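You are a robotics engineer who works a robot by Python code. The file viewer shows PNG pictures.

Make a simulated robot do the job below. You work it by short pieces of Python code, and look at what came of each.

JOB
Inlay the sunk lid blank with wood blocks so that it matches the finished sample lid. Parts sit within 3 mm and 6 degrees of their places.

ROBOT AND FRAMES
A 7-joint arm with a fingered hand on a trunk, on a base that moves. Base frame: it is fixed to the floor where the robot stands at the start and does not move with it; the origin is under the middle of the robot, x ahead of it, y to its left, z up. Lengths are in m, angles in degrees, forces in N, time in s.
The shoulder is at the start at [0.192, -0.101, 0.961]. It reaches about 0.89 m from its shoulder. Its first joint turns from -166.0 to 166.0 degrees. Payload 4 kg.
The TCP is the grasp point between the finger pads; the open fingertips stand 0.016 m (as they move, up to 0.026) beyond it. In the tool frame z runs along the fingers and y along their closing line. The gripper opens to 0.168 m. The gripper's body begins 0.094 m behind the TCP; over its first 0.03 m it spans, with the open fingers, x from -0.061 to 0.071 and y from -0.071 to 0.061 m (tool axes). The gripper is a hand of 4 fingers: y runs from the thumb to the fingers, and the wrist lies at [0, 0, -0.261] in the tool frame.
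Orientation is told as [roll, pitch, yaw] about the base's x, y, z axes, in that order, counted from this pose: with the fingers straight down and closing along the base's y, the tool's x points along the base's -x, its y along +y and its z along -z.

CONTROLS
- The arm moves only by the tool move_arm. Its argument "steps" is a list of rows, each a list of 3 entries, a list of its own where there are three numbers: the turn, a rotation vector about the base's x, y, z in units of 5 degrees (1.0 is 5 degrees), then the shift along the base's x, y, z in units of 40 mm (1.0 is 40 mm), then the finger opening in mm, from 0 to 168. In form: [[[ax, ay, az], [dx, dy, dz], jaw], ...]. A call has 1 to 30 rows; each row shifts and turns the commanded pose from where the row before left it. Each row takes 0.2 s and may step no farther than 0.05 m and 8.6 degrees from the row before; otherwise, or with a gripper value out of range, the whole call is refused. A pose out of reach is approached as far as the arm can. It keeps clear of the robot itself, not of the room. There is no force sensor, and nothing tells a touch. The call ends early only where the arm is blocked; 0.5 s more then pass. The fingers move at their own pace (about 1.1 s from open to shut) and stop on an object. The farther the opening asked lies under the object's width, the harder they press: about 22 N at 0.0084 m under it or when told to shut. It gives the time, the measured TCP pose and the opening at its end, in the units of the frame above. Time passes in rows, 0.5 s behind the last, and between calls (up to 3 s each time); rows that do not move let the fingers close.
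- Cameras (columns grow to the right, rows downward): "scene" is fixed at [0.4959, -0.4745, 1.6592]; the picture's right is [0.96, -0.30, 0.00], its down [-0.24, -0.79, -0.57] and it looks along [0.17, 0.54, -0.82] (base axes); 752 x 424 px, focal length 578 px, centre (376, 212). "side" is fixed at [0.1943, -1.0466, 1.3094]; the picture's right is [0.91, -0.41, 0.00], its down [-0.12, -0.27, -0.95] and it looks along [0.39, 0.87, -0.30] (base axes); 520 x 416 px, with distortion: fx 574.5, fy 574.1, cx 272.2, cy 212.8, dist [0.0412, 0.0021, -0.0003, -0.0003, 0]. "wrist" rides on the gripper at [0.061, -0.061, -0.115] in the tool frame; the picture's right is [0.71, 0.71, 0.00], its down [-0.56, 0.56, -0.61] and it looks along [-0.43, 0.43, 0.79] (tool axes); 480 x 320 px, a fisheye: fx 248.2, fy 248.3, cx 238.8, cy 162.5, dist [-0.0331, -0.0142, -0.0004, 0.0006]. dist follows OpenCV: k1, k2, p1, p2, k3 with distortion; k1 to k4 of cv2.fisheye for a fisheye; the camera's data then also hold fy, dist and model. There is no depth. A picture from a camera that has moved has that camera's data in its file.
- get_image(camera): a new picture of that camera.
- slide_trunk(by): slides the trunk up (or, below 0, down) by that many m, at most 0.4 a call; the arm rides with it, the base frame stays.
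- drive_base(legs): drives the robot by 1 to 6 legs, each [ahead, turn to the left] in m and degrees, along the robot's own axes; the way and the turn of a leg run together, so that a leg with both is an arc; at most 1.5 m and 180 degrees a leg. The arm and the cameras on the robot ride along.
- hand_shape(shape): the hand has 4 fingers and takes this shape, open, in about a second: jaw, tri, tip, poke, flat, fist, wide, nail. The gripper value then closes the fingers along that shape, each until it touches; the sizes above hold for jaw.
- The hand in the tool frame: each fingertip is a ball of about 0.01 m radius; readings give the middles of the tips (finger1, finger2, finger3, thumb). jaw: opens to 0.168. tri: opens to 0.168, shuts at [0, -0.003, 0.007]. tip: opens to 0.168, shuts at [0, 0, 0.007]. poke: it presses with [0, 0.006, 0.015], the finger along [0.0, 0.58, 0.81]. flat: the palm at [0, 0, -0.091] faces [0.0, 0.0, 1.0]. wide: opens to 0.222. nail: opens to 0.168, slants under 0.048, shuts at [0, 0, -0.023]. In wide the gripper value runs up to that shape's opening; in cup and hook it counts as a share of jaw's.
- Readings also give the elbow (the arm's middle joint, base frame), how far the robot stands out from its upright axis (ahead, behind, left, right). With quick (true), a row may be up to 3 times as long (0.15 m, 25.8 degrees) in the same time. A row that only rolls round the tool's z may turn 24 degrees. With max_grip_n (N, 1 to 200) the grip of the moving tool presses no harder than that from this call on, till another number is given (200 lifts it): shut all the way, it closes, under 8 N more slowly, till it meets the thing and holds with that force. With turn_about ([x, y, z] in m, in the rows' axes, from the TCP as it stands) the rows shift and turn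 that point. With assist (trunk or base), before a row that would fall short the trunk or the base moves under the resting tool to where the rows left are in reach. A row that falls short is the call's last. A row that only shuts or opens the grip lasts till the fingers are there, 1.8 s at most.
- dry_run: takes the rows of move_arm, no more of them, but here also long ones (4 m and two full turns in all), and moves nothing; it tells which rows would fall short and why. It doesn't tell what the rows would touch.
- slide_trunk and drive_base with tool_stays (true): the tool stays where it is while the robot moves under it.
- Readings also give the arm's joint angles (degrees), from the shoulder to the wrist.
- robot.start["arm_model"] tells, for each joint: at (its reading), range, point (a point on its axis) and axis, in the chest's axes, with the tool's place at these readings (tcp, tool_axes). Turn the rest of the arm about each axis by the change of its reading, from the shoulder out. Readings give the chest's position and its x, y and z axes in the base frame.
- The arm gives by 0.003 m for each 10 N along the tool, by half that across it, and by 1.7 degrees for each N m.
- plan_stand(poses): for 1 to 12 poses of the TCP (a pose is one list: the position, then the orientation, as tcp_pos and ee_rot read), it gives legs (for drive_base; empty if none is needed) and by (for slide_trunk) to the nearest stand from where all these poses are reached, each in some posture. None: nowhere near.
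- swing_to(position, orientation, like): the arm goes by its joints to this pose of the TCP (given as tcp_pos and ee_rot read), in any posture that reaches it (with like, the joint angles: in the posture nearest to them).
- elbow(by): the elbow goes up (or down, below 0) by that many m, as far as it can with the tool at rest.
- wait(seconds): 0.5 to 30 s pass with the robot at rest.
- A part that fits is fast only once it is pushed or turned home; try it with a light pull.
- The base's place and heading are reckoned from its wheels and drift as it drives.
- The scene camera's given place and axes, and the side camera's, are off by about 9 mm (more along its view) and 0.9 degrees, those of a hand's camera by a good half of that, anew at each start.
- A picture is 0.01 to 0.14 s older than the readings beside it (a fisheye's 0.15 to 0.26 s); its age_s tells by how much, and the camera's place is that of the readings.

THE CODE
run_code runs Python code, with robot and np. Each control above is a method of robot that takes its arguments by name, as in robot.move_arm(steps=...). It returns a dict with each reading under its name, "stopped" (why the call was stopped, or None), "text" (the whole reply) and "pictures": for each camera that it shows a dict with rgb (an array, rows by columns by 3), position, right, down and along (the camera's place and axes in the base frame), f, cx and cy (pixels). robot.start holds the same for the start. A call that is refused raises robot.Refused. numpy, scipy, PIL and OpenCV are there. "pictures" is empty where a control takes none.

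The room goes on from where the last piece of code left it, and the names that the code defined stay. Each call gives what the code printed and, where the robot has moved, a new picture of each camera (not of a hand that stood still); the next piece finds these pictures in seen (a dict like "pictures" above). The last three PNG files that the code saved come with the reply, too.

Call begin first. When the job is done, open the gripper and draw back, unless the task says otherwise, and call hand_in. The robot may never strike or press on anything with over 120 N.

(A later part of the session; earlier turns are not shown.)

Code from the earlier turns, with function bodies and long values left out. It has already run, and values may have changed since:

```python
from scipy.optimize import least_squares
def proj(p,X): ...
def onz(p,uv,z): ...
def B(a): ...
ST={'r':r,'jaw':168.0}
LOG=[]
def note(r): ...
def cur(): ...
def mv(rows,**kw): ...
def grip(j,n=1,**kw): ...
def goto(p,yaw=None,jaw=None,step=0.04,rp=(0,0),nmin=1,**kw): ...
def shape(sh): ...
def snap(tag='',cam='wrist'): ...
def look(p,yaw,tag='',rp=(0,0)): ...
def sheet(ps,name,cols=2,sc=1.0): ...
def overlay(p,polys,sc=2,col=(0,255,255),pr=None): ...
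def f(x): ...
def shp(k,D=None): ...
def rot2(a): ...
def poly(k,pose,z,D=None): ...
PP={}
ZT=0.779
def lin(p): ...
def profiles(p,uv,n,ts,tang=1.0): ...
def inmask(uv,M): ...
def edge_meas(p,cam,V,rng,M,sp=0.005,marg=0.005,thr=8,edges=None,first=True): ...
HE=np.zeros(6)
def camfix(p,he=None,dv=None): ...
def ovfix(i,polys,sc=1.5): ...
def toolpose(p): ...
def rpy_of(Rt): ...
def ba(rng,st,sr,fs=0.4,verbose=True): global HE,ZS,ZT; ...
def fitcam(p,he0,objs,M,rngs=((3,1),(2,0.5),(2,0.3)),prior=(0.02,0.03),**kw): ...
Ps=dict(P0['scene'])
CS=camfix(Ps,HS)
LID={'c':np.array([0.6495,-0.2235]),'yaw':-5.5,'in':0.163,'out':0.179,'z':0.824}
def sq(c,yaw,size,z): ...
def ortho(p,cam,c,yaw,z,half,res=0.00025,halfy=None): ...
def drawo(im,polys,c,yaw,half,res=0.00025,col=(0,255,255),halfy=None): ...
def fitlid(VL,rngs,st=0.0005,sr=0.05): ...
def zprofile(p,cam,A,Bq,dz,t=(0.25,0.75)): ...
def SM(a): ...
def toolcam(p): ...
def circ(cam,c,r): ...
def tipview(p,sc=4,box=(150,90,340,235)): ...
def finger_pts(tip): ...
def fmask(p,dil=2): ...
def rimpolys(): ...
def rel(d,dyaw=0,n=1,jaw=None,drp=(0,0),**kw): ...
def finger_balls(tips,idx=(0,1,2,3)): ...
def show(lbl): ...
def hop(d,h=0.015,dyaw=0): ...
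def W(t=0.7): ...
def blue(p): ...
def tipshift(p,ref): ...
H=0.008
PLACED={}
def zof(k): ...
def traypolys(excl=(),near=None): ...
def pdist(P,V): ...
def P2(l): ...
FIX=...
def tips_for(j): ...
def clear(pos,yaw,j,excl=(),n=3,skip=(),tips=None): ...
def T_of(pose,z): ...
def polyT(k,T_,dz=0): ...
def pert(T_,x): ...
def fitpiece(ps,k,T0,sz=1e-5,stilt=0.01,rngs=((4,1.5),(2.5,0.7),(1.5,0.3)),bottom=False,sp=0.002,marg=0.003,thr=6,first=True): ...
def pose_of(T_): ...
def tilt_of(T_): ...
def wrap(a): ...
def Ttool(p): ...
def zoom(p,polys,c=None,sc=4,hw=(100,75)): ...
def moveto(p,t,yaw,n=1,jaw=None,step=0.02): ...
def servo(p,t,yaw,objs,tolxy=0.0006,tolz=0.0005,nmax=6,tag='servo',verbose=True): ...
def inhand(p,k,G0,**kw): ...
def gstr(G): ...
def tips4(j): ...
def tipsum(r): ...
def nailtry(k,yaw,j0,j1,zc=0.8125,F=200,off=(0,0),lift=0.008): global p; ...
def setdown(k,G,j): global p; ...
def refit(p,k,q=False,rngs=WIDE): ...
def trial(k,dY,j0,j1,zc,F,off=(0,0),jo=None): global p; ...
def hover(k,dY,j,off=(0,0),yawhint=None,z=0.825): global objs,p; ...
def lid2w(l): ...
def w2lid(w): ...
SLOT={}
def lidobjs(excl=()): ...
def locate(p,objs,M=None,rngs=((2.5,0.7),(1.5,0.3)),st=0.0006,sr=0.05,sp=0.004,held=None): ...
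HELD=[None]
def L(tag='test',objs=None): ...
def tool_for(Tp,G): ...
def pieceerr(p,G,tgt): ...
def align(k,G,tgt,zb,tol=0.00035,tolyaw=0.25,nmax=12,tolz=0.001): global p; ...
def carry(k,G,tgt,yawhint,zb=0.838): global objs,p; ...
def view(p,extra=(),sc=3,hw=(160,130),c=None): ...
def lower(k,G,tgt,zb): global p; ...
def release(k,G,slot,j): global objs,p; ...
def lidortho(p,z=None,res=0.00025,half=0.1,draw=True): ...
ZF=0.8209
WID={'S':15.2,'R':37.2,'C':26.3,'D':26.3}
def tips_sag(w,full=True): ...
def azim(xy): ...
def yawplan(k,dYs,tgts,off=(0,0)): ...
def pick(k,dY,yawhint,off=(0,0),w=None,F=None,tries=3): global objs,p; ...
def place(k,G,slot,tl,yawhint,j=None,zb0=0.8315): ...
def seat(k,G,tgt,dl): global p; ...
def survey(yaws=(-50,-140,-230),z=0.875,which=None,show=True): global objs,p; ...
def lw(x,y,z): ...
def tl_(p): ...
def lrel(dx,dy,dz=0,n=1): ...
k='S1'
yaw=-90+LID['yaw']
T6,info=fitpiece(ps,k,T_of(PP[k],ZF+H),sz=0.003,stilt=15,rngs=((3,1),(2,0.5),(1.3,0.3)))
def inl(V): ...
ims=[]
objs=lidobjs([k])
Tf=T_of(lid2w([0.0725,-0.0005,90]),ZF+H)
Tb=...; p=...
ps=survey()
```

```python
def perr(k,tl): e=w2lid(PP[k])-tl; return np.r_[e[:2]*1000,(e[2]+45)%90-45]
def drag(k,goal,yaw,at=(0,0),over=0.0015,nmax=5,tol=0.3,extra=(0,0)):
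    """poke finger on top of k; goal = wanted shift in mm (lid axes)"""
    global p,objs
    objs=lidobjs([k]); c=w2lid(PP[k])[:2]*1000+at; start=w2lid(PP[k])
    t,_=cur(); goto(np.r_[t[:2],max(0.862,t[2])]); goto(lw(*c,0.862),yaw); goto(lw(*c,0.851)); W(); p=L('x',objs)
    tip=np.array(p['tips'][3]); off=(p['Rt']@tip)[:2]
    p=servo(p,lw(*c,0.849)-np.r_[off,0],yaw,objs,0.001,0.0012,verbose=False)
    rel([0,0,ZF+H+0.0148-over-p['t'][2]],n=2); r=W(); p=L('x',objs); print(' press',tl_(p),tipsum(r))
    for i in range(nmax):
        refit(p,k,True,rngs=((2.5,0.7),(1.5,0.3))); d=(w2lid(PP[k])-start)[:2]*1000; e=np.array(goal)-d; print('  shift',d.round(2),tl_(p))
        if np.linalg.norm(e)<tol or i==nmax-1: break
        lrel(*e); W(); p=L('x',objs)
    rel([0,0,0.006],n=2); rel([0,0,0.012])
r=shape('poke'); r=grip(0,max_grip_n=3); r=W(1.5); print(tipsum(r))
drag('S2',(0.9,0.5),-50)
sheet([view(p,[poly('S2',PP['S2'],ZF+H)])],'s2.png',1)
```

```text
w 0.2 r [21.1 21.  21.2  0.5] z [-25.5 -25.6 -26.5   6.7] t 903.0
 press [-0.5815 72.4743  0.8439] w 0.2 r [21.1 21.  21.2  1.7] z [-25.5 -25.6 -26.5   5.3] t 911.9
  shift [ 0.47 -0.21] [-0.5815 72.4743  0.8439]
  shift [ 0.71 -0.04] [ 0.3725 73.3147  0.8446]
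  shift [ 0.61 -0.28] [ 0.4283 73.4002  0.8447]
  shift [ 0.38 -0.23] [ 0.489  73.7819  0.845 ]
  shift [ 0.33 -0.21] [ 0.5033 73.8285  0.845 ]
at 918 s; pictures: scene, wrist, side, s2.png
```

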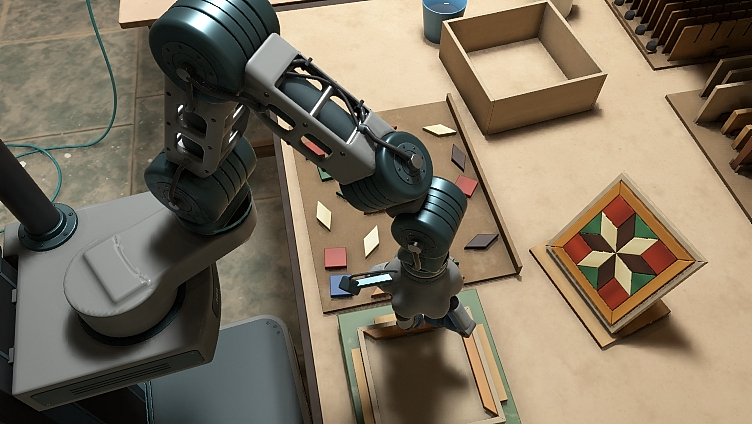

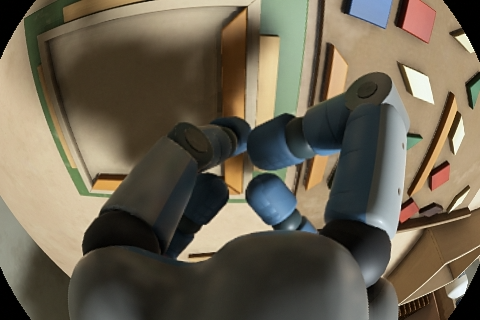

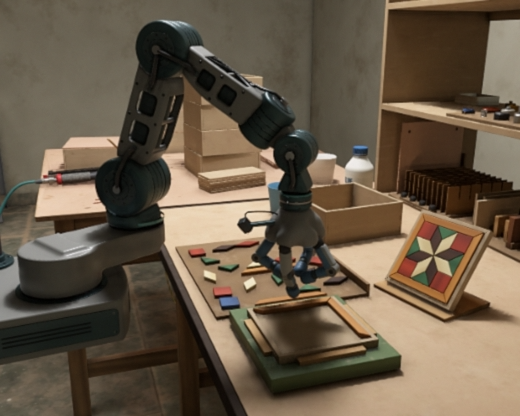

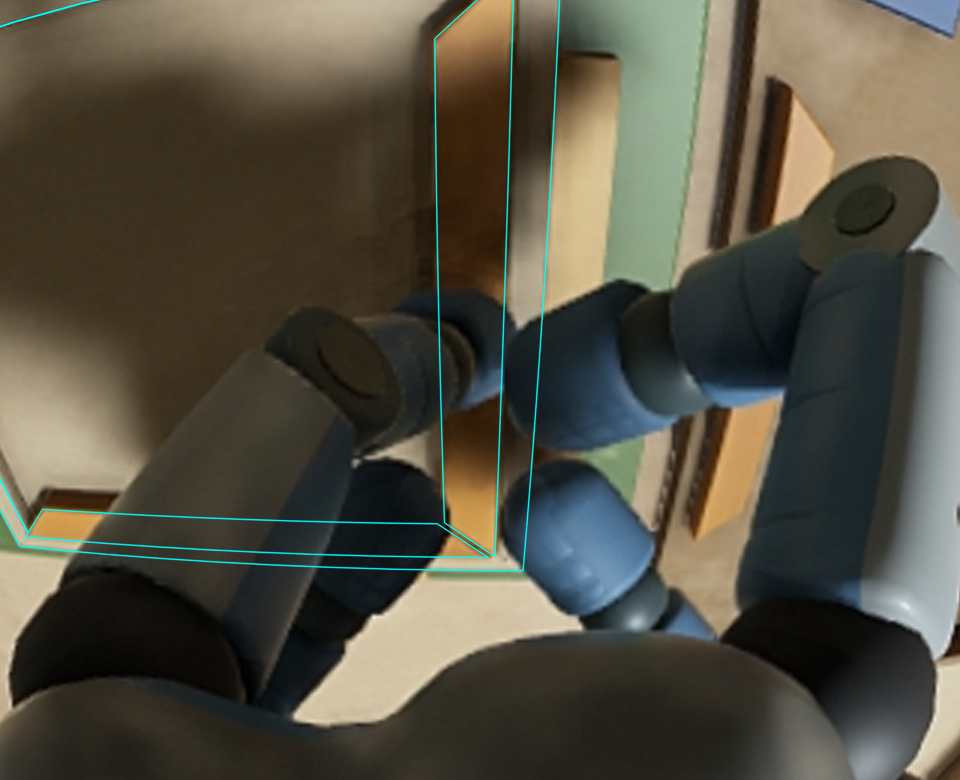

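```python
def push(pt,dr,amount=1.5,yaw=None,back=4,z=0.8388):
    """poke tip pushes on an edge at lid point pt (mm) along direction dr (deg, lid axes)"""
    global p,objs
    u=np.array([np.cos(np.radians(dr)),np.sin(np.radians(dr))]); y=dr-90+LID['yaw'] if yaw is None else yaw
    y=-150+wrap(y+150); c=np.array(pt)-u*(9.2+back)
    t,_=cur(); goto(np.r_[t[:2],max(0.862,t[2])]); goto(lw(*c,0.862),y); goto(lw(*c,0.851)); W(); p=L('x',objs)
    p=servo(p,lw(*c,0.849),y,objs,0.001,0.0015,verbose=False)
    rel([0,0,z-p['t'][2]],n=3); W(); p=L('x',objs)
    e=c+u*(back+amount)-tl_(p)[:2]; lrel(*e,n=3); r=W(); p=L('x',objs); print(' push',tl_(p),'wanted',(c+u*(back+amount)).round(1),tipsum(r))
    lrel(*(-u*3)); rel([0,0,0.02],n=2)
objs=lidobjs(['S2','S1'])
push((0,65.7),90,2.0); push((64.5,0),0,3.0)
shape('tip'); ps=survey()
```

```text
push [-0.0467 59.7075  0.8395] wanted [-0.  58.5] w 0.2 r [21.1 21.  21.2  0.5] z [-25.5 -25.6 -26.5   6.6] t 927.6
 push [58.0054 -0.1254  0.8376] wanted [58.3  0. ] w 0.2 r [21.1 21.  21.2  0.7] z [-25.5 -25.6 -26.5   5.6] t 938.9
S2 s1 off [-0.9   0.23] -0.02 dz 0.1 [0.1 0.6] {'n': 445, 'e': 0.16, 'in': 0.91}
S1 s0 off [-0.04 -0.53] 0.07 dz -0.1 [-2.1 -0.1] {'n': 465, 'e': 0.15, 'in': 0.95}
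at 952 s; pictures: scene, wrist, side, s.png
```

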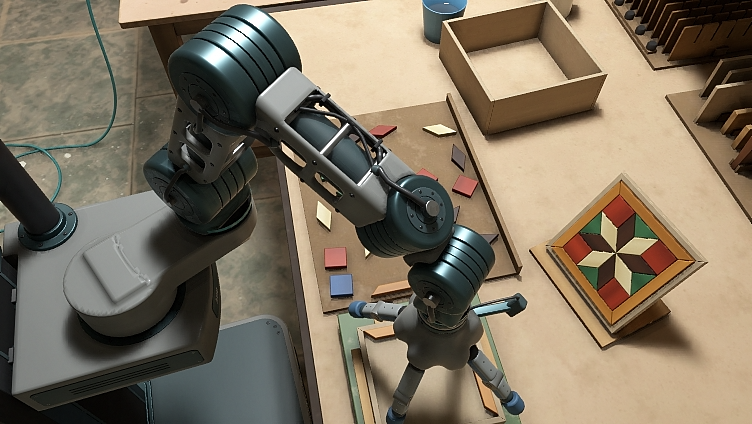

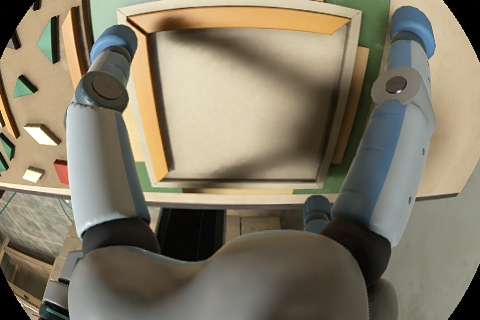

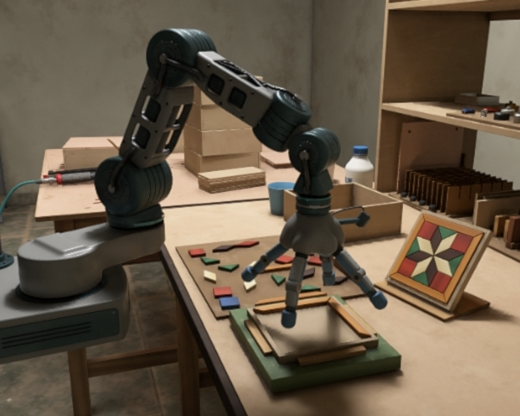

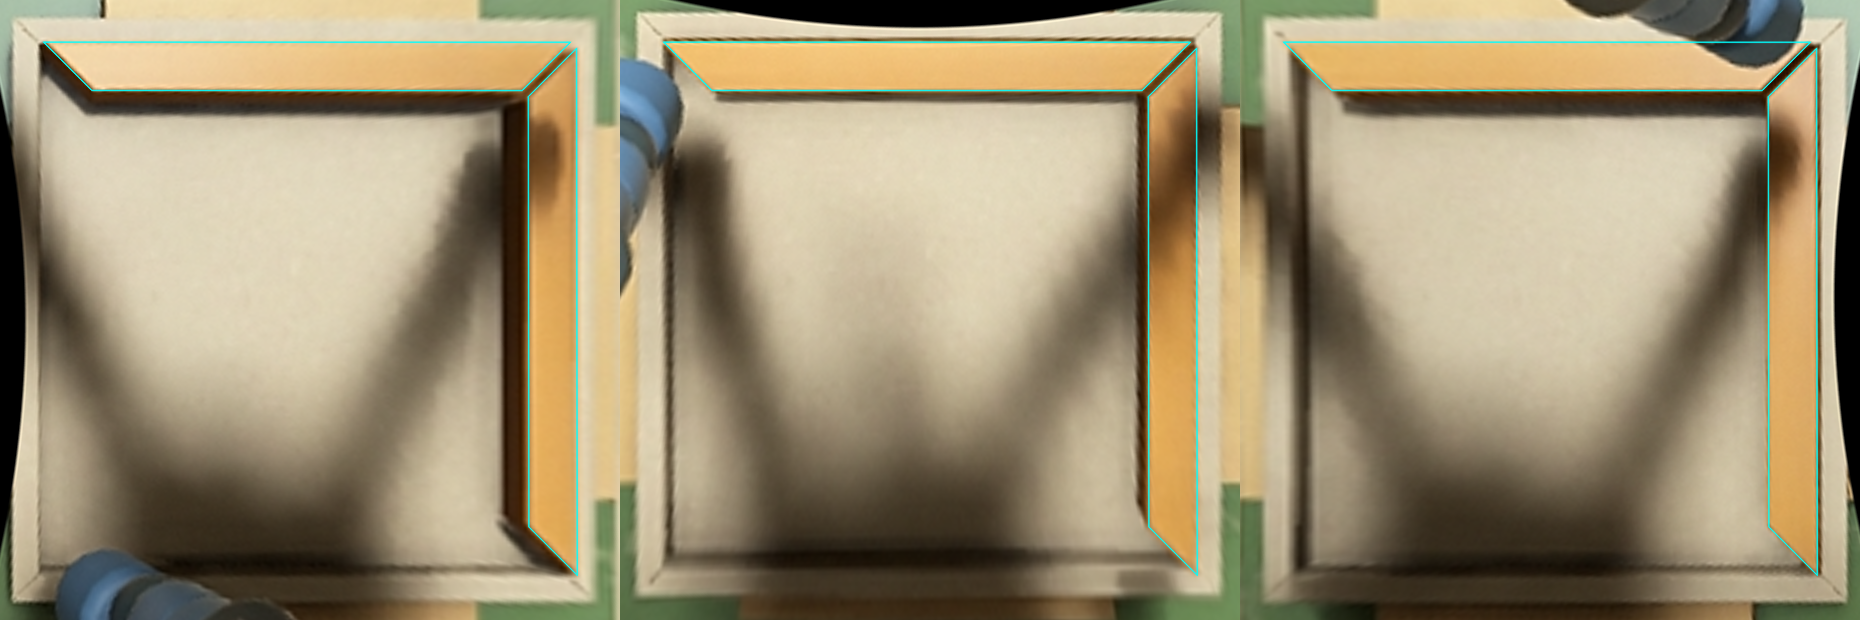

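```python
def drag(k,mv_,yaw,at=(0,0),over=0.002,n=3):
    """poke finger on top of k, then a sideways stroke mv_ (mm, lid axes)"""
    global p,objs
    objs=lidobjs([k]); c=w2lid(PP[k])[:2]*1000+at
    t,_=cur(); goto(np.r_[t[:2],max(0.862,t[2])]); goto(lw(*c,0.862),yaw); goto(lw(*c,0.853)); W(); p=L('x',objs)
    p=servo(p,lw(*c,0.849),yaw,objs,0.001,0.0012,verbose=False)
    rel([0,0,0.845-over-p['t'][2]],n=2); r=W(); p=L('x',objs); a=tl_(p)
    lrel(*mv_,n=n); r=W(); p=L('x',objs); print(' drag',k,a,tl_(p),tipsum(r))
    rel([0,0,0.006],n=2); rel([0,0,0.012])
r=shape('poke'); r=grip(0,max_grip_n=3); r=W(1.5)
drag('S2',(3.5,0.8),-185)
drag('S1',(1.2,2.5),-185)
shape('tip'); ps=survey()
```

```text
drag S2 [-0.2391 74.503   0.8445] [ 2.3678 73.4812  0.845 ] w 0.1 r [21.4 20.3 20.6  0.4] z [-26.3 -26.4 -26.2   6.8] t 965.2
 drag S1 [73.6557  0.7419  0.8449] [73.6216  1.2338  0.8445] w 0.1 r [21.4 20.3 20.6  1. ] z [-26.3 -26.4 -26.2   6.3] t 973.9
S2 s1 off [-0.3   0.32] -0.04 dz 0.2 [-0.  0.] {'n': 446, 'e': 0.15, 'in': 0.94}
S1 s0 off [ 0.05 -0.63] 0.09 dz 0.2 [-2.1 -0.1] {'n': 465, 'e': 0.16, 'in': 0.96}
at 987 s; pictures: scene, wrist, side, s.png
```

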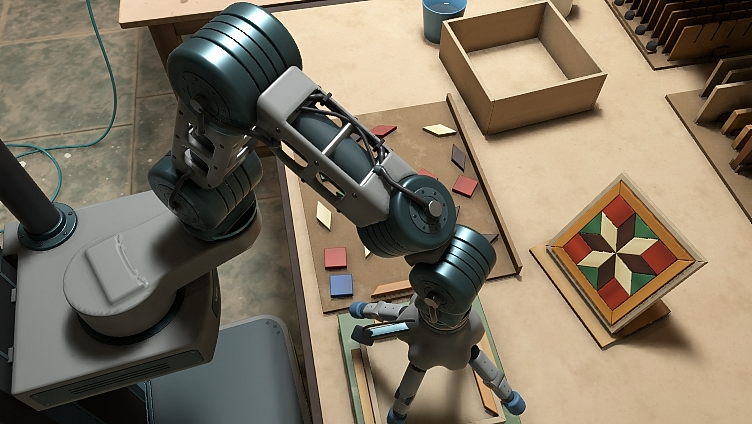

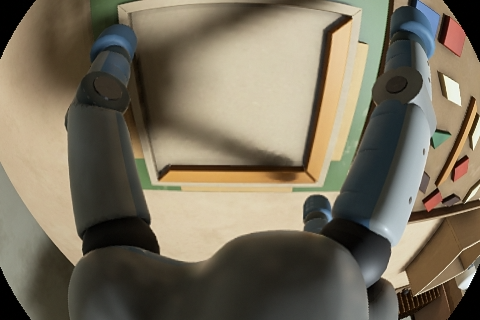

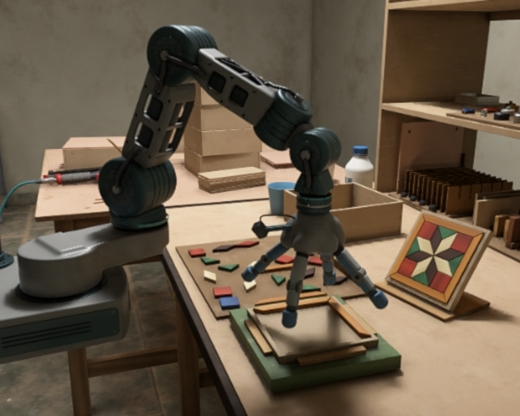

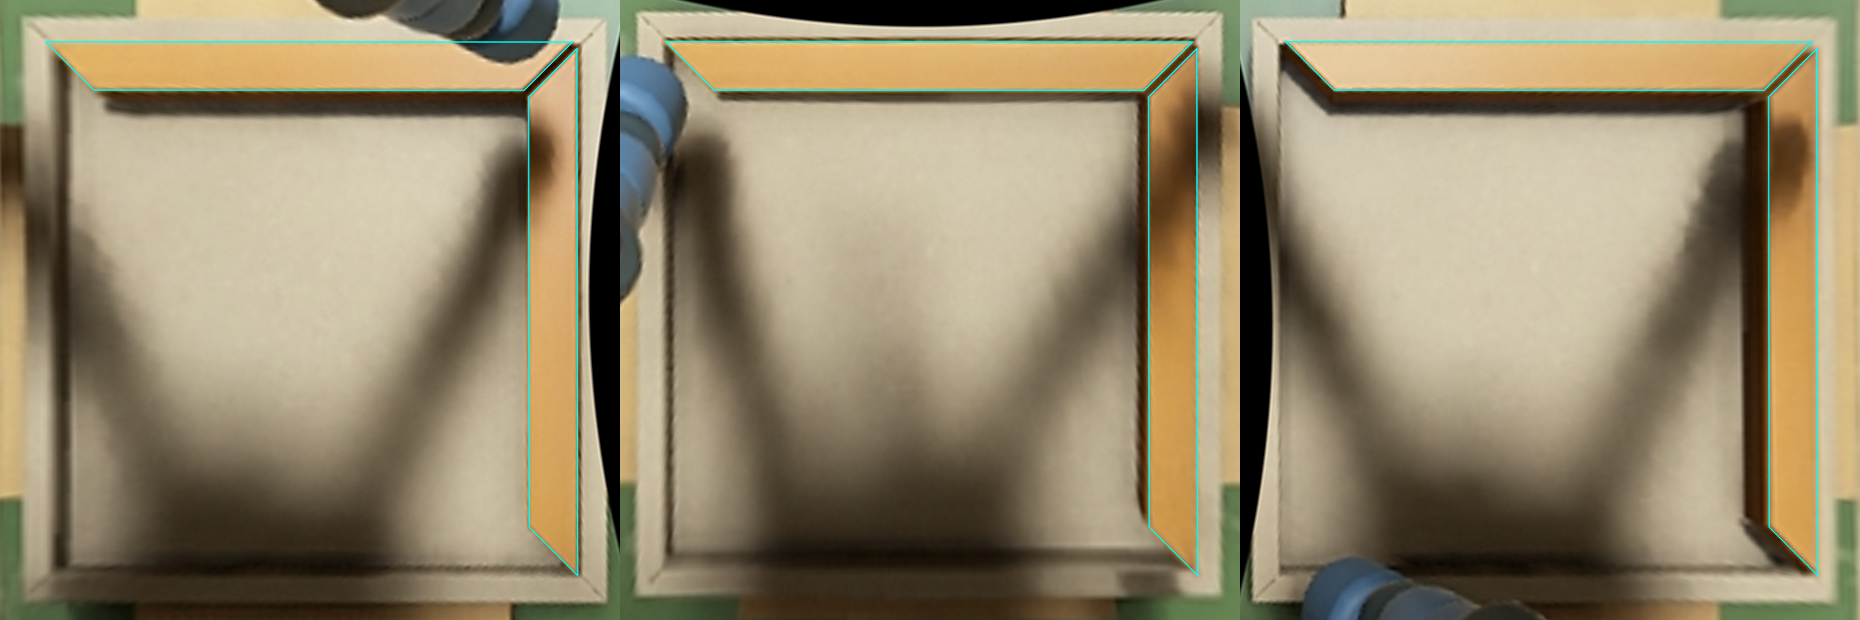

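```python
def push2(c,end,yaw,z=0.8385,extra=3.0,watch=None,excl=()):
    """poke tip goes down at lid point c (mm) and strokes to end, with feedback"""
    global p,objs
    objs=lidobjs(excl); c=np.array(c,float); end=np.array(end,float); u=(end-c)/np.linalg.norm(end-c)
    t,_=cur(); goto(np.r_[t[:2],max(0.862,t[2])]); goto(lw(*c,0.862),yaw); goto(lw(*c,0.853)); W(); p=L('x',objs)
    p=servo(p,lw(*c,0.849),yaw,objs,0.0007,0.0015,verbose=False)
    rel([0,0,z-p['t'][2]],n=3); W(); p=L('x',objs); cmd=tl_(p)[:2].copy(); print(' down',tl_(p))
    for i in range(7):
        e=end-tl_(p)[:2]
        if e@u<0.25 or (cmd-end)@u>extra: break
        st=e if np.linalg.norm(e)<2.5 else e*2.5/np.linalg.norm(e)
        lrel(*st); cmd+=st; r=W(); p=L('x',objs); print('  at',tl_(p),'cmd',cmd.round(1),np.round(np.array(r['fingertips'][3])*1000,1))
    lrel(*(tl_(p)[:2]-cmd-u*2.5)); rel([0,0,0.02],n=3)
r=shape('poke'); r=grip(0,max_grip_n=3); r=W(1.5)
push2((56.5,-72.0),(59.8,-68.5),-45+LID['yaw'],excl=['S1'])
shape('tip'); ps=survey()
```

```text
down [ 56.2616 -71.944    0.8393]
  at [ 57.7593 -70.0928   0.839 ] cmd [ 58.1 -70.2] [-1.   0.4  7.1]
  at [ 60.5026 -68.5395   0.8389] cmd [ 60.  -68.7] [-1.   0.4  7.1]
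S2 s1 off [-0.2   0.37] -0.05 dz 0.2 [-0. -0.] {'n': 429, 'e': 0.15, 'in': 0.93}
S1 s0 off [ 0.14 -0.54] 0.07 dz 0.0 [-1.2 -0. ] {'n': 462, 'e': 0.15, 'in': 0.94}
at 1012 s; pictures: scene, wrist, side, s.png
```

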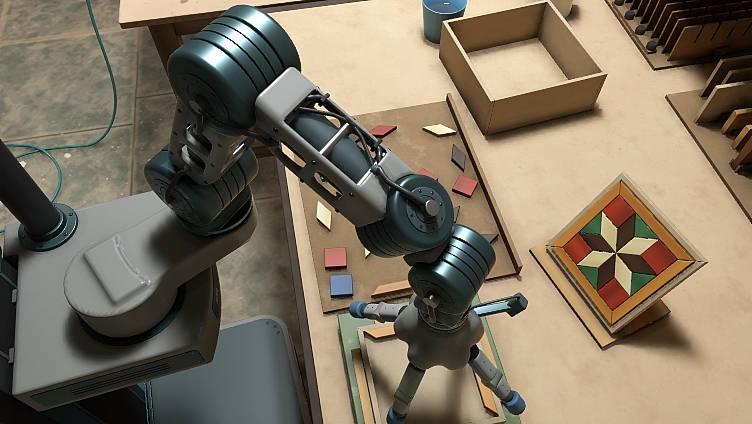

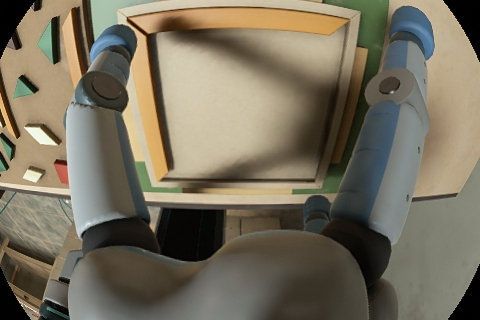

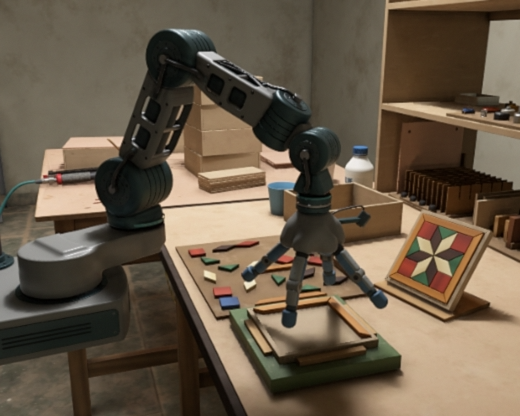

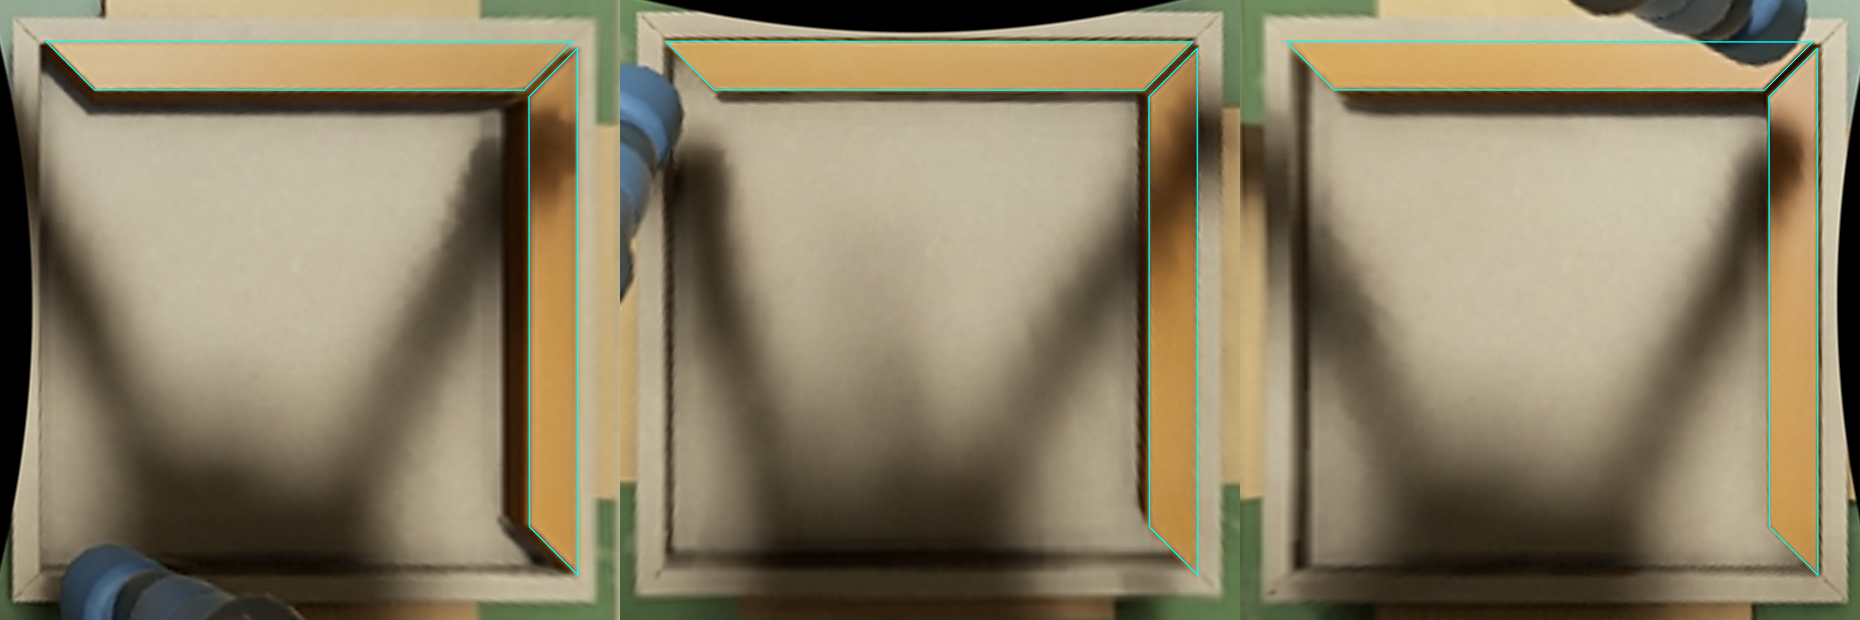

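```python
def trial(k,dY,j0,j1,zc,F,off=(0,0),settle=2.2,keepx=False):
    global p
    yaw=PP[k][2]+dY; c=PP[k][:2]+rot2(PP[k][2])@np.array(off)
    p=servo(p,np.r_[c,0.820],yaw,objs,0.001,0.0015,nmax=4,verbose=False); refit(p,k,True); ref=PP[k].copy()
    grip(j0,max_grip_n=200); W(); p=L('x',objs); yaw=ST['yaw']+wrap(PP[k][2]+dY-ST['yaw'])
    c=PP[k][:2]+rot2(PP[k][2])@np.array(off)
    p=servo(p,np.r_[c,0.8185],yaw,objs,0.0005,0.001,nmax=8,verbose=False)
    rel([0,0,zc-p['t'][2]],n=2); r=W(); p=L('x',objs); G=np.linalg.inv(Ttool(p))@T_of(ref,ZT)
    print(' down',np.round(G[:3,3]*1000,1),tipsum(r))
    r=grip(j1,max_grip_n=F); r=W(settle); p=L('shut',objs); Tk=refit(p,k,True,rngs=((3,1),(2,0.5),(1.5,0.3)))
    d=rot2(-ref[2])@(PP[k][:2]-ref[:2]); print(' moved in closing (piece axes)',(d*1000).round(2),round(wrap(PP[k][2]-ref[2]),2))
    if keepx: PP[k][:2]=ref[:2]+rot2(ref[2])@[0,d[1]]; Tk=T_of(PP[k],ZT)
    G0=np.linalg.inv(Ttool(p))@Tk; print(' shut',gstr(G0),tipsum(r)); r0=r
    rel([0,0,0.826-zc],n=3); r=W(1.0); p=L('lift',objs); G,info=inhand(p,k,G0)
    ok=np.linalg.norm(G[:3,3]-G0[:3,3])<0.002 and info['in']>0.6 and abs(r['gripper_width']-r0['gripper_width'])<0.0025
    print(' lift',gstr(G),info,tipsum(r),'HELD' if ok else 'no')
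    return ok,G0
def pick(k,dY,yawhint,off=(0,0),w=None,F=None,tries=3,settle=2.2):
    global p,objs
    w=w or WID[k[0]]; j0=max(6,w-13); F=F or (200 if k[0]=='S' else 4)
    HELD[0]=None; hover(k,dY,w+8,off,yawhint)
    for i in range(tries):
        dYu=dY+360*round((ST['yaw']-PP[k][2]-dY)/360)
        ok,G0=trial(k,dYu,j0,0,0.811,F,off,settle,keepx=(k[0]=='S'))
        if ok: return G0
        grip(w+8,max_grip_n=200); W(); p=L('x',objs); refit(p,k)
    return None
slot='s2'; tl=SLOT[slot]+[0.0004,-0.0003,0]
print(yawplan('S4',(0,180),[lid2w(tl)]))
k='S4'; G=pick(k,0,-5)
if G is not None: sheet([view(p,[polyT(k,Ttool(p)@G)])],'s.png',1)
```

```text
[(0, np.float64(-4.7), np.float64(-95.4), 57, (3.9, 'xb'), np.float64(264.6)), (180, np.float64(-184.7), np.float64(-275.4), 44, (3.9, 'xb'), np.float64(264.6))]
S4 moved [ 1.   -0.1   0.03] {'n': 136, 'e': 0.24, 'in': 0.85}
[-28.0, 54.7, 16.3, 124.1, 0.1, 39.6, -111.8]
 down [-0.9 -0.1 12. ] w 7.5 r [124.6  12.9 124.4  13.4] z [-12.8   6.2 -13.4   7.2] t 1030.3
 moved in closing (piece axes) [-0.31  0.1 ] -0.22
 shut [-1.3   0.86 14.07] yaw 180.00 tilt [-0.1 -0.2] w 0.3 r [98.9  7.4 99.9  6.7] z [4.1 5.9 4.6 5.8] t 1033.3
 lift [-1.1   1.1  14.07] yaw -179.85 tilt [-0.1 -0.2] {'n': 98, 'e': 0.19, 'in': 0.68} w 0.3 r [97.7  7.4 97.8  6.7] z [4.9 5.9 5.5 5.8] t 1035.4 HELD
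at 1035 s; pictures: scene, wrist, side, s.png
```

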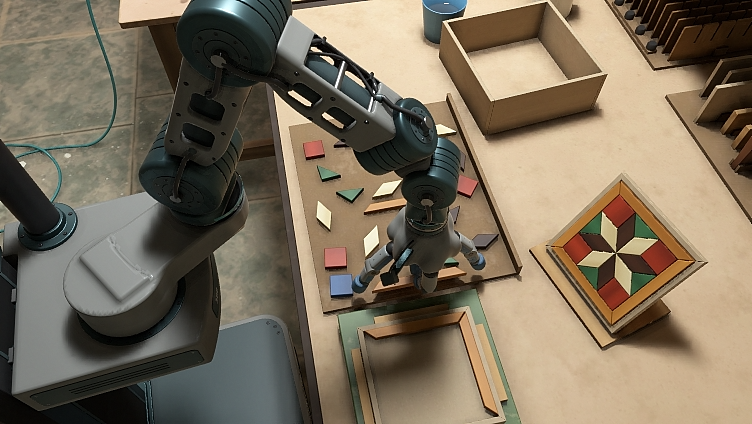

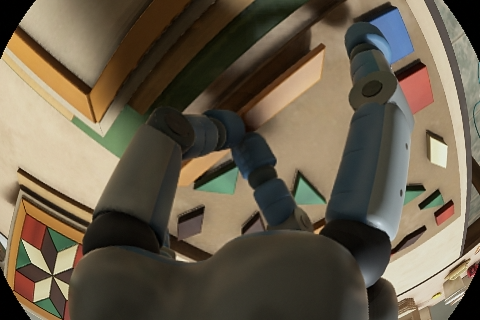

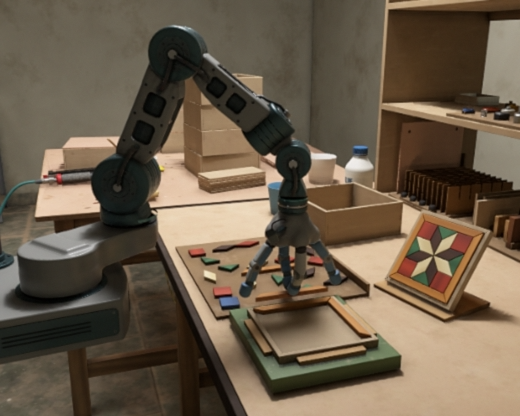

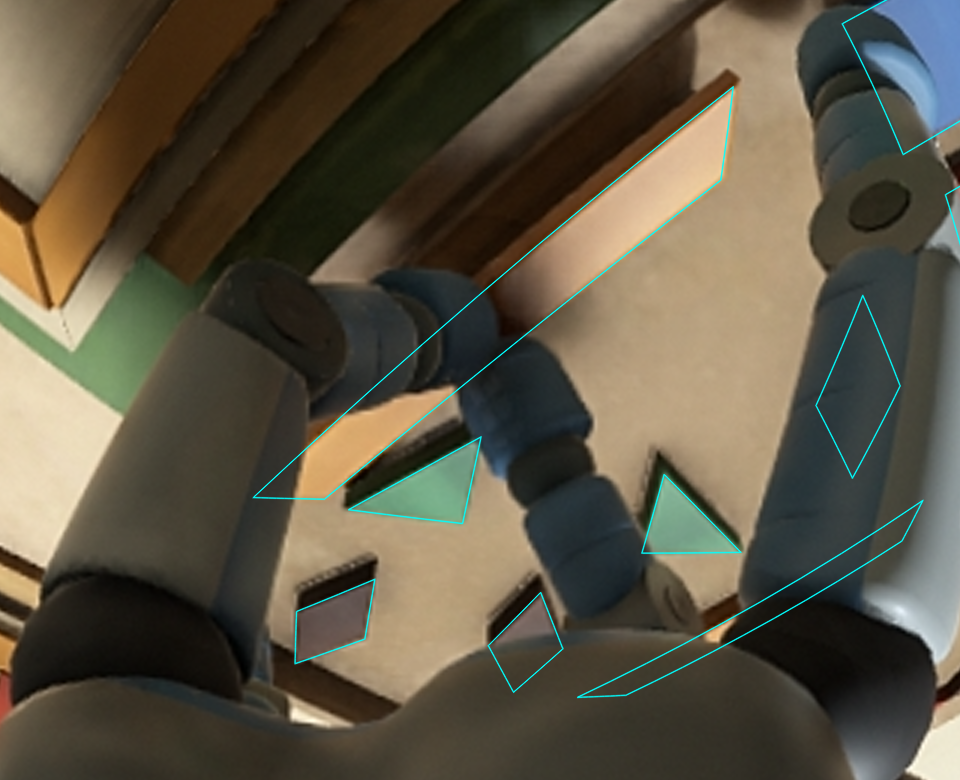

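```python
setdown(k,G,8)
grip(120); goto(np.r_[PP[k][:2],0.86]); W(); q1=L('x',objs); goto(np.r_[PP[k][:2]+[0,0.02],0.86],-50); W(); q2=L('x',objs); goto(np.r_[PP[k][:2]+[0,0.03],0.86],-140); W(); q3=L('x',objs)
for q in ([q1],[q2],[q3],[q1,q2,q3]):
    Tk,info=fitpiece(q,k,T_of(PP[k],ZT)); print(np.round((pose_of(Tk)-PP[k])*[1000,1000,1],2),info)
PP[k]=pose_of(Tk)
G=pick(k,0,-5)
```

```text
S4 moved [-0.52 -1.   -0.34] {'n': 110, 'e': 0.27, 'in': 0.76}
[-0.17  0.25  0.09] {'n': 155, 'e': 0.19, 'in': 0.92}
[-0.96  0.05  0.18] {'n': 155, 'e': 0.18, 'in': 0.9}
[-1.1   0.61  0.11] {'n': 155, 'e': 0.13, 'in': 0.88}
[-0.8   0.24  0.12] {'n': 465, 'e': 0.31, 'in': 0.87}
S4 moved [ 0.73 -0.24 -0.06] {'n': 136, 'e': 0.21, 'in': 0.93}
[-27.9, 54.9, 16.3, 123.6, 0.3, 40.2, -112.2]
 down [ 0.4 -0.5 12.1] w 4.9 r [123.2  11.6 123.9  12.3] z [-12.5   7.4 -13.7   6.7] t 1066.3
 moved in closing (piece axes) [0.41 0.4 ] -0.15
 shut [ 0.35  0.14 13.01] yaw -179.94 tilt [-0.6  0.2] w 1.4 r [100.5   7.2 101.1   8.3] z [3.4 6.3 3.  6.3] t 1069.3
 lift [-0.2   0.39 13.02] yaw -179.75 tilt [-0.6  0.2] {'n': 103, 'e': 0.25, 'in': 0.67} w 1.4 r [97.3  7.2 97.5  8.2] z [4.8 6.3 5.  4.8] t 1071.3 HELD
at 1071 s; pictures: scene, wrist, side
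```

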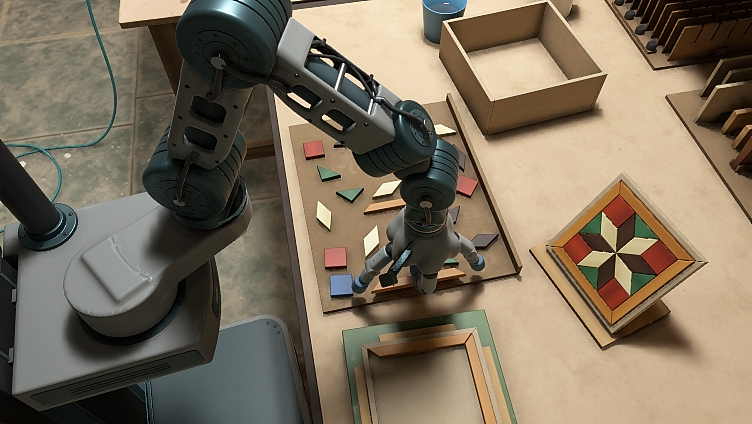

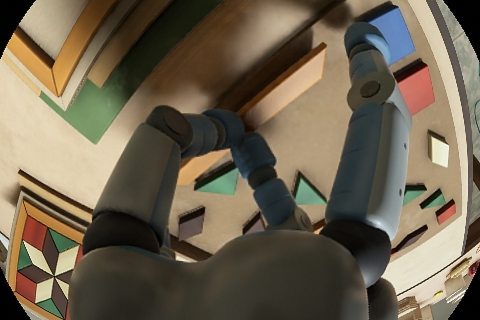

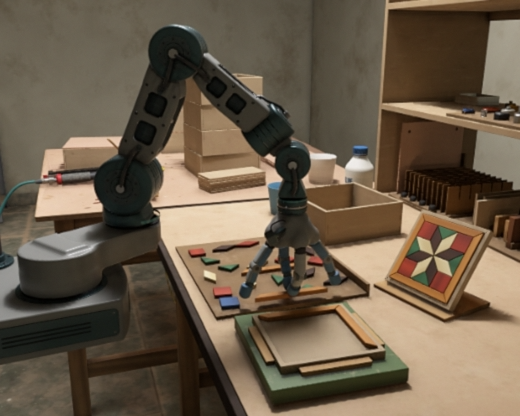

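```python
setdown(k,G,8); rel([0,0,0.06],n=4)
LID0=dict(LID); LOC={kk:w2lid(PP[kk]) for kk in PLACED}
a=robot.get_image(camera='scene')['pictures']['scene']
print(onz(CS,[(342,330),(485,309)],0.812),onz(CS,[B((88,228)),B((780,97))],0.812))
d=(onz(CS,[(342,330),(485,309)],0.812)-onz(CS,[B((88,228)),B((780,97))],0.812))
LID['c']=LID0['c']+d.mean(0)[:2]
goto(np.r_[cur()[0][:2],0.89]); goto(np.r_[LID['c'],0.89],-50,jaw=168); W(); qs=[snap('lid')]
for y in(-140,-230): goto(np.r_[LID['c'],0.89],y); W(); qs.append(snap('lid'))
ims=[]
for q in qs:
    im=ortho(q,camfix(q),LID['c'],LID['yaw'],LID['z'],0.105,0.00035)
    ims.append(drawo(im,[sq(LID['c'],LID['yaw'],LID[kk],0) for kk in('in','out')],LID['c'],LID['yaw'],0.105,0.00035))
sheet(ims,'s.png',3)
```

```text
S4 moved [ 0.12 -0.61 -0.27] {'n': 110, 'e': 0.23, 'in': 0.82}
[[ 0.5468 -0.1168  0.812 ]
 [ 0.7744 -0.15    0.812 ]] [[ 0.5461 -0.0905  0.812 ]
 [ 0.7738 -0.1127  0.812 ]]
at 1090 s; pictures: scene, wrist, side, s.png
```

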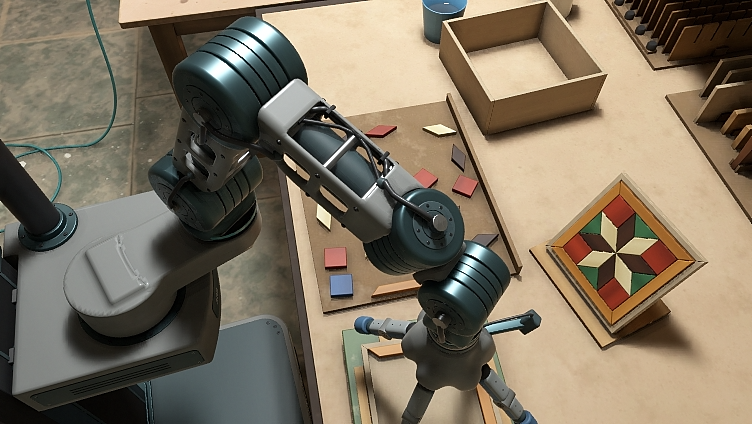

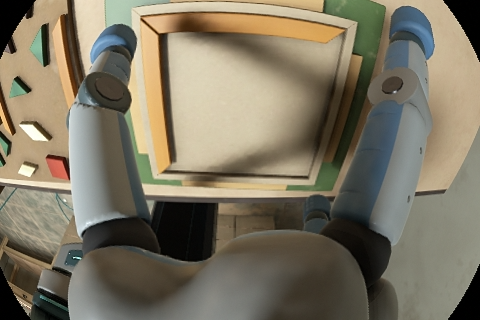

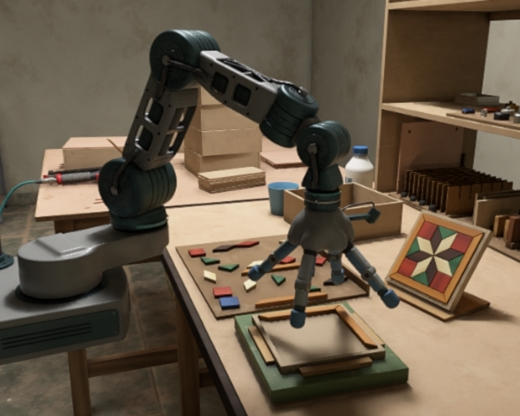

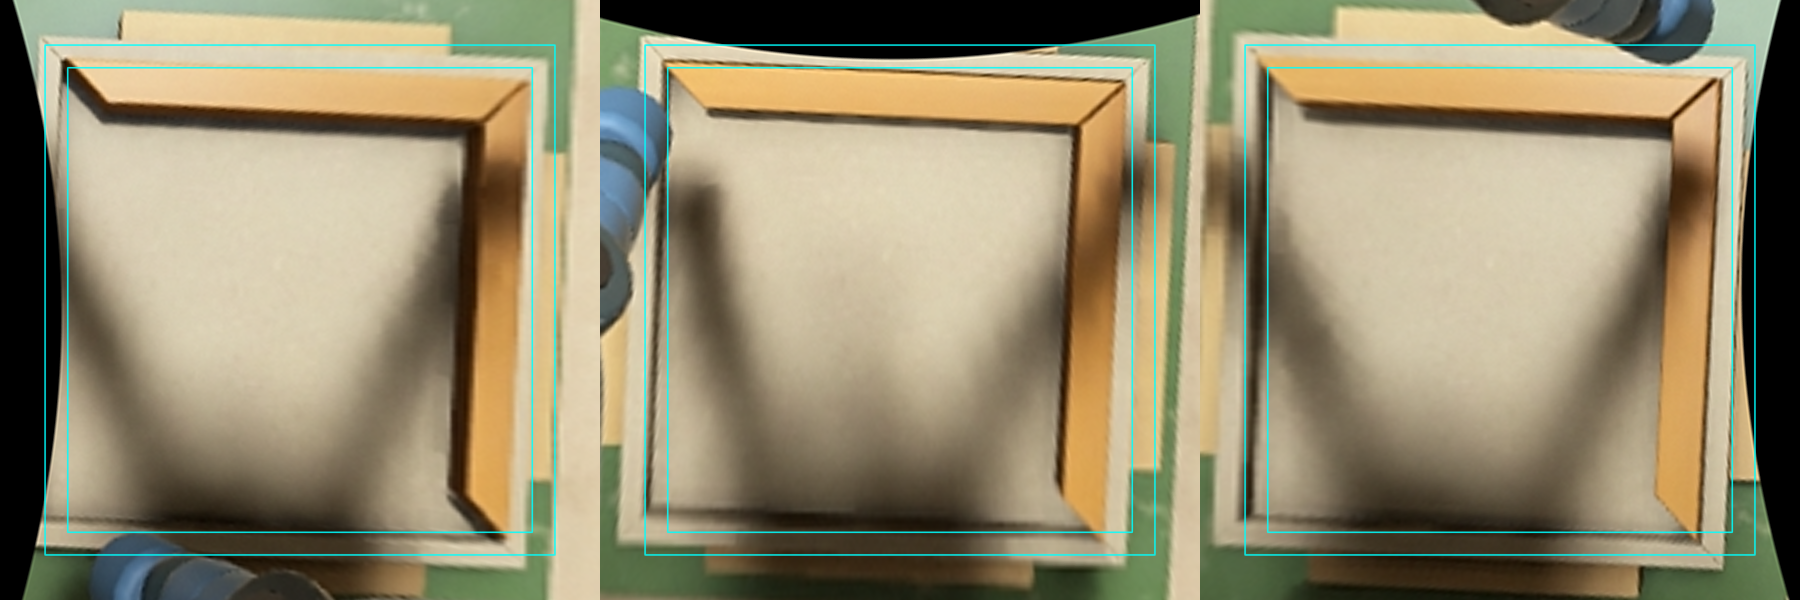

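```python
def lidfit(qs,rngs=((6,2),(4,1),(2.5,0.6),(1.5,0.3)),free_z=False):
    """refit lid x,y,yaw from wrist pictures (camera poses as read)"""
    loc={kk:w2lid(PP[kk]) for kk in PLACED}; st=0.0006; dvs=np.zeros((len(qs),3))
    for rng,fs in rngs:
        ob=[]
        for j,q in enumerate(qs):
            M=fmask(q); cam=camfix(q,HE,np.r_[dvs[j],0,0,0]); X=[];U=[];Nn=[]
            for V in lidobjs():
                ed=None
                if isinstance(V,tuple): V=np.array(V[1:]); ed=[0]
                for e,t,u,n,g in edge_meas(q,cam,V,rng,M,sp=0.004,edges=ed): X.append(V[e]*(1-t)+V[(e+1)%len(V)]*t);U.append(u);Nn.append(n)
            ob.append((q,*map(np.array,(X,U,Nn))))
        def f(x):
            out=[]
            for j,(q,X,U,Nn) in enumerate(ob):
                Y=X.copy(); Y[:,:2]=(X[:,:2]-LID['c'])@rot2(x[2]*1000).T+LID['c']+x[:2]
                res=((proj(camfix(q,HE,np.r_[x[3+3*j:6+3*j],0,0,0]),Y)-U)*Nn).sum(1); out.append(np.sign(res)*fs*np.sqrt(np.log1p((res/fs)**2))/0.6)
            return np.r_[np.concatenate(out),x[3:]/st]
        so=least_squares(f,np.r_[0,0,0,dvs.ravel()],x_scale=0.001,max_nfev=20); x=so.x; dvs=x[3:].reshape(-1,3)
        LID['c']=LID['c']+x[:2]; LID['yaw']+=x[2]*1000
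        for kk in loc: PP[kk]=lid2w(loc[kk])
    FIX.update({'jig':(sq(LID['c'],LID['yaw'],0.24,0),0.815),'cleat':(sq(LID['c'],LID['yaw'],0.206,0),0.821),'lid':(sq(LID['c'],LID['yaw'],0.179,0),0.829)})
    print('lid',LID['c'],round(LID['yaw'],2),'from start',np.round((LID['c']-LID0['c'])*1000,1),round(LID['yaw']-LID0['yaw'],2),'res',np.median(np.abs(so.fun)).round(2),np.round(dvs*1000,1).tolist())
LID['c']=LID['c']+rot2(LID['yaw'])@[-0.007,-0.001]; LID['yaw']-=2.6
for kk in LOC: PP[kk]=lid2w(LOC[kk])
lidfit(qs)
ims=[]
for z in(0.81,):
    for q in qs+[LOG[2]]:
        c,y=(LID['c'],LID['yaw']) if q is not LOG[2] else (LID0['c'],LID0['yaw'])
        im=ortho(q,camfix(q),c,y,z,0.14,0.0006); ims.append(drawo(im,[sq(c,y,0.229,0)],c,y,0.14,0.0006))
sheet(ims,'s.png',4)
print(clear(np.r_[LID['c']+[0,-0.19],0.81],-50,168,tips=tips4(168)))
```

```text
lid [ 0.6435 -0.2544] -8.06 from start [ -5.9 -31.8] -2.64 res 0.34 [[-0.0, 0.1, 0.3], [-0.6, 0.3, 1.2], [0.6, -0.4, -0.4]]
[(-11.1, 'jig'), (5.8, 'cleat'), (19.3, 'lid')]
at 1090 s; pictures: s.png
```

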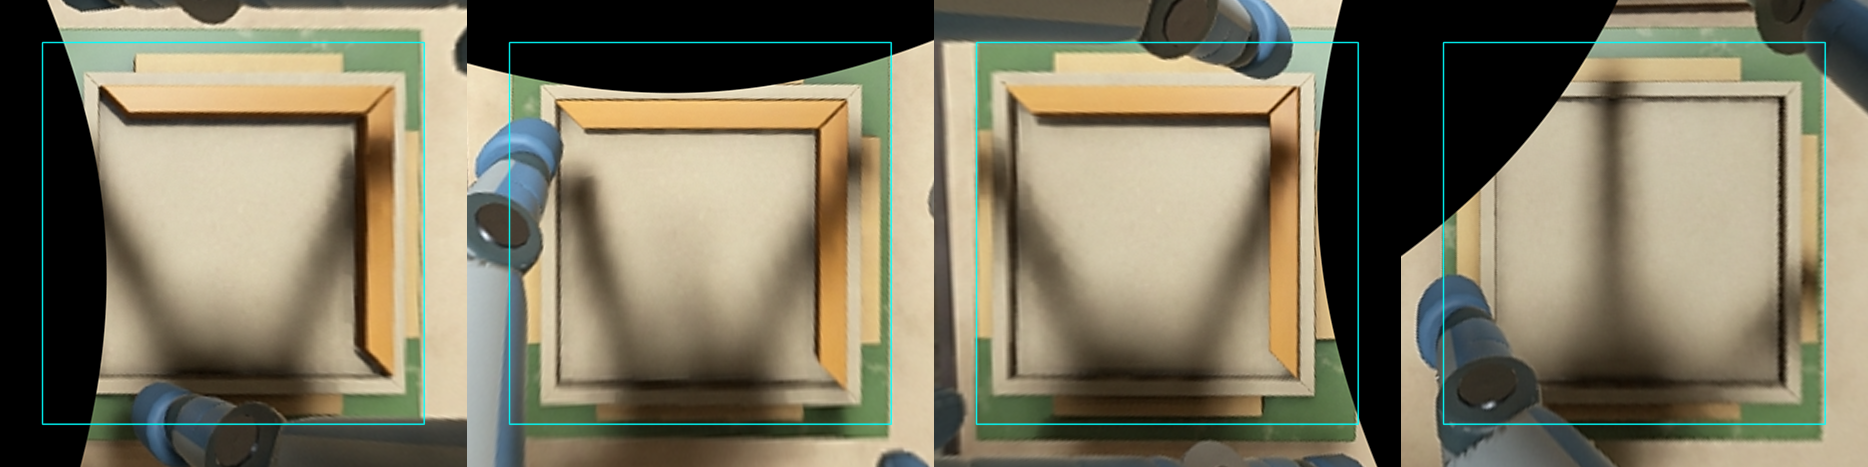

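```python
shape('jaw'); grip(100,max_grip_n=200)
y0=LID0['yaw']-45
st=LID['c']+rot2(LID['yaw'])@[0,-0.188]
print(robot.dry_run(steps=[[[0,0,0],list((np.r_[st,0.81]-cur()[0])/0.04),100]])['text'])
goto(np.r_[st,0.89],y0); goto(np.r_[st,0.84]); W(); q=snap('lid'); lidfit([q],rngs=((2.5,0.6),(1.5,0.3)))
goto(np.r_[st,0.809],step=0.01); r=W(); print(r['tcp_pos'],tipsum(r)); q=snap('lid'); lidfit([q],rngs=((2.5,0.6),(1.5,0.3)))
```

```text
every row is in reach
fingertips at the last pose, as now bent (base frame): [[0.655, -0.486, 0.804], [0.572, -0.479, 0.802], [0.579, -0.396, 0.802], [0.662, -0.403, 0.802]]
lid [ 0.6428 -0.256 ] -7.81 from start [ -6.6 -33.4] -2.39 res 0.35 [[0.0, -0.0, -1.1]]
[0.6149, -0.4371, 0.8099] w 99.9 r [59.2 59.  60.  58.8] z [5.6 6.7 6.5 7.1] t 1101.3
lid [ 0.6428 -0.2558] -7.73 from start [ -6.6 -33.2] -2.31 res 0.12 [[-0.0, -0.0, -0.8]]
at 1101 s; pictures: scene, wrist, side
```

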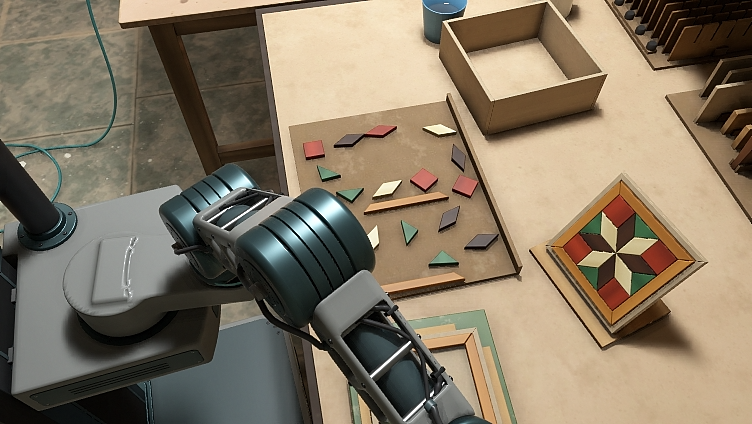

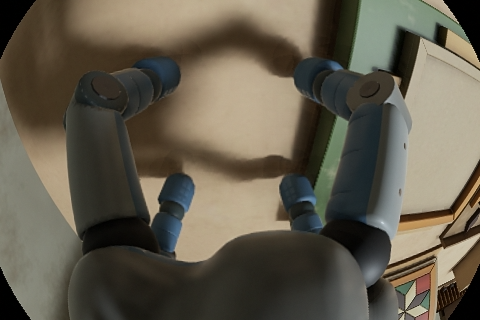

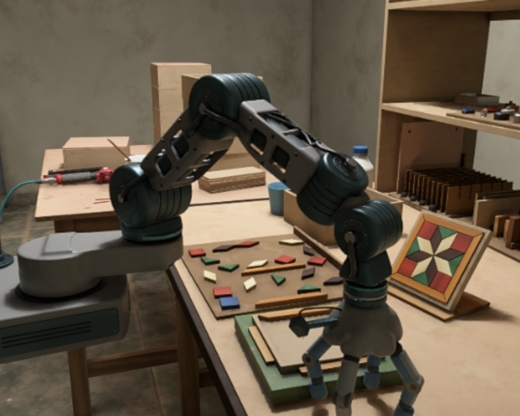

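```python
def greencorner():
    a=robot.get_image(camera='scene')['pictures']['scene']['rgb'].astype(float)
    def corner(a):
        m=((a[...,1]>a[...,0]+8)&(a[...,1]>a[...,2]-5)); m[:280]=0; m[:,:440]=0; m[:,510:]=0
        ys,xs=np.nonzero(m); s_=xs*0.6-ys; i=np.argsort(-s_)[:4]; return np.array([xs[i].mean(),ys[i].mean()])
    return (onz(CS,corner(a),0.81)-onz(CS,corner(Ps['rgb'].astype(float)),0.81))[0,:2]*1000
print(greencorner())
dirn=np.array([6.0,32.0])/np.hypot(6,32)
for st_ in (12,10,10):
    rel(np.r_[dirn*st_/1000,0],n=4); r=W(); print(r['tcp_pos'],tipsum(r),greencorner().round(1))
```

```text
[ -2.1702 -38.2096]
[0.6185, -0.4295, 0.8118] w 98.9 r [59.2 57.7 60.  58.8] z [5.6 7.1 6.5 7.1] t 1103.3 [ -2.2 -38.2]
[0.6212, -0.4209, 0.8108] w 99.8 r [59.2 60.2 60.  58.8] z [5.6 6.6 6.5 7.1] t 1105.3 [ -3.4 -23.7]
[0.6229, -0.409, 0.8112] w 100.0 r [58.2 61.2 60.  58.8] z [7.1 6.7 6.5 7.1] t 1107.3 [-5.7 -9.5]
at 1107 s; pictures: scene, wrist, side
```

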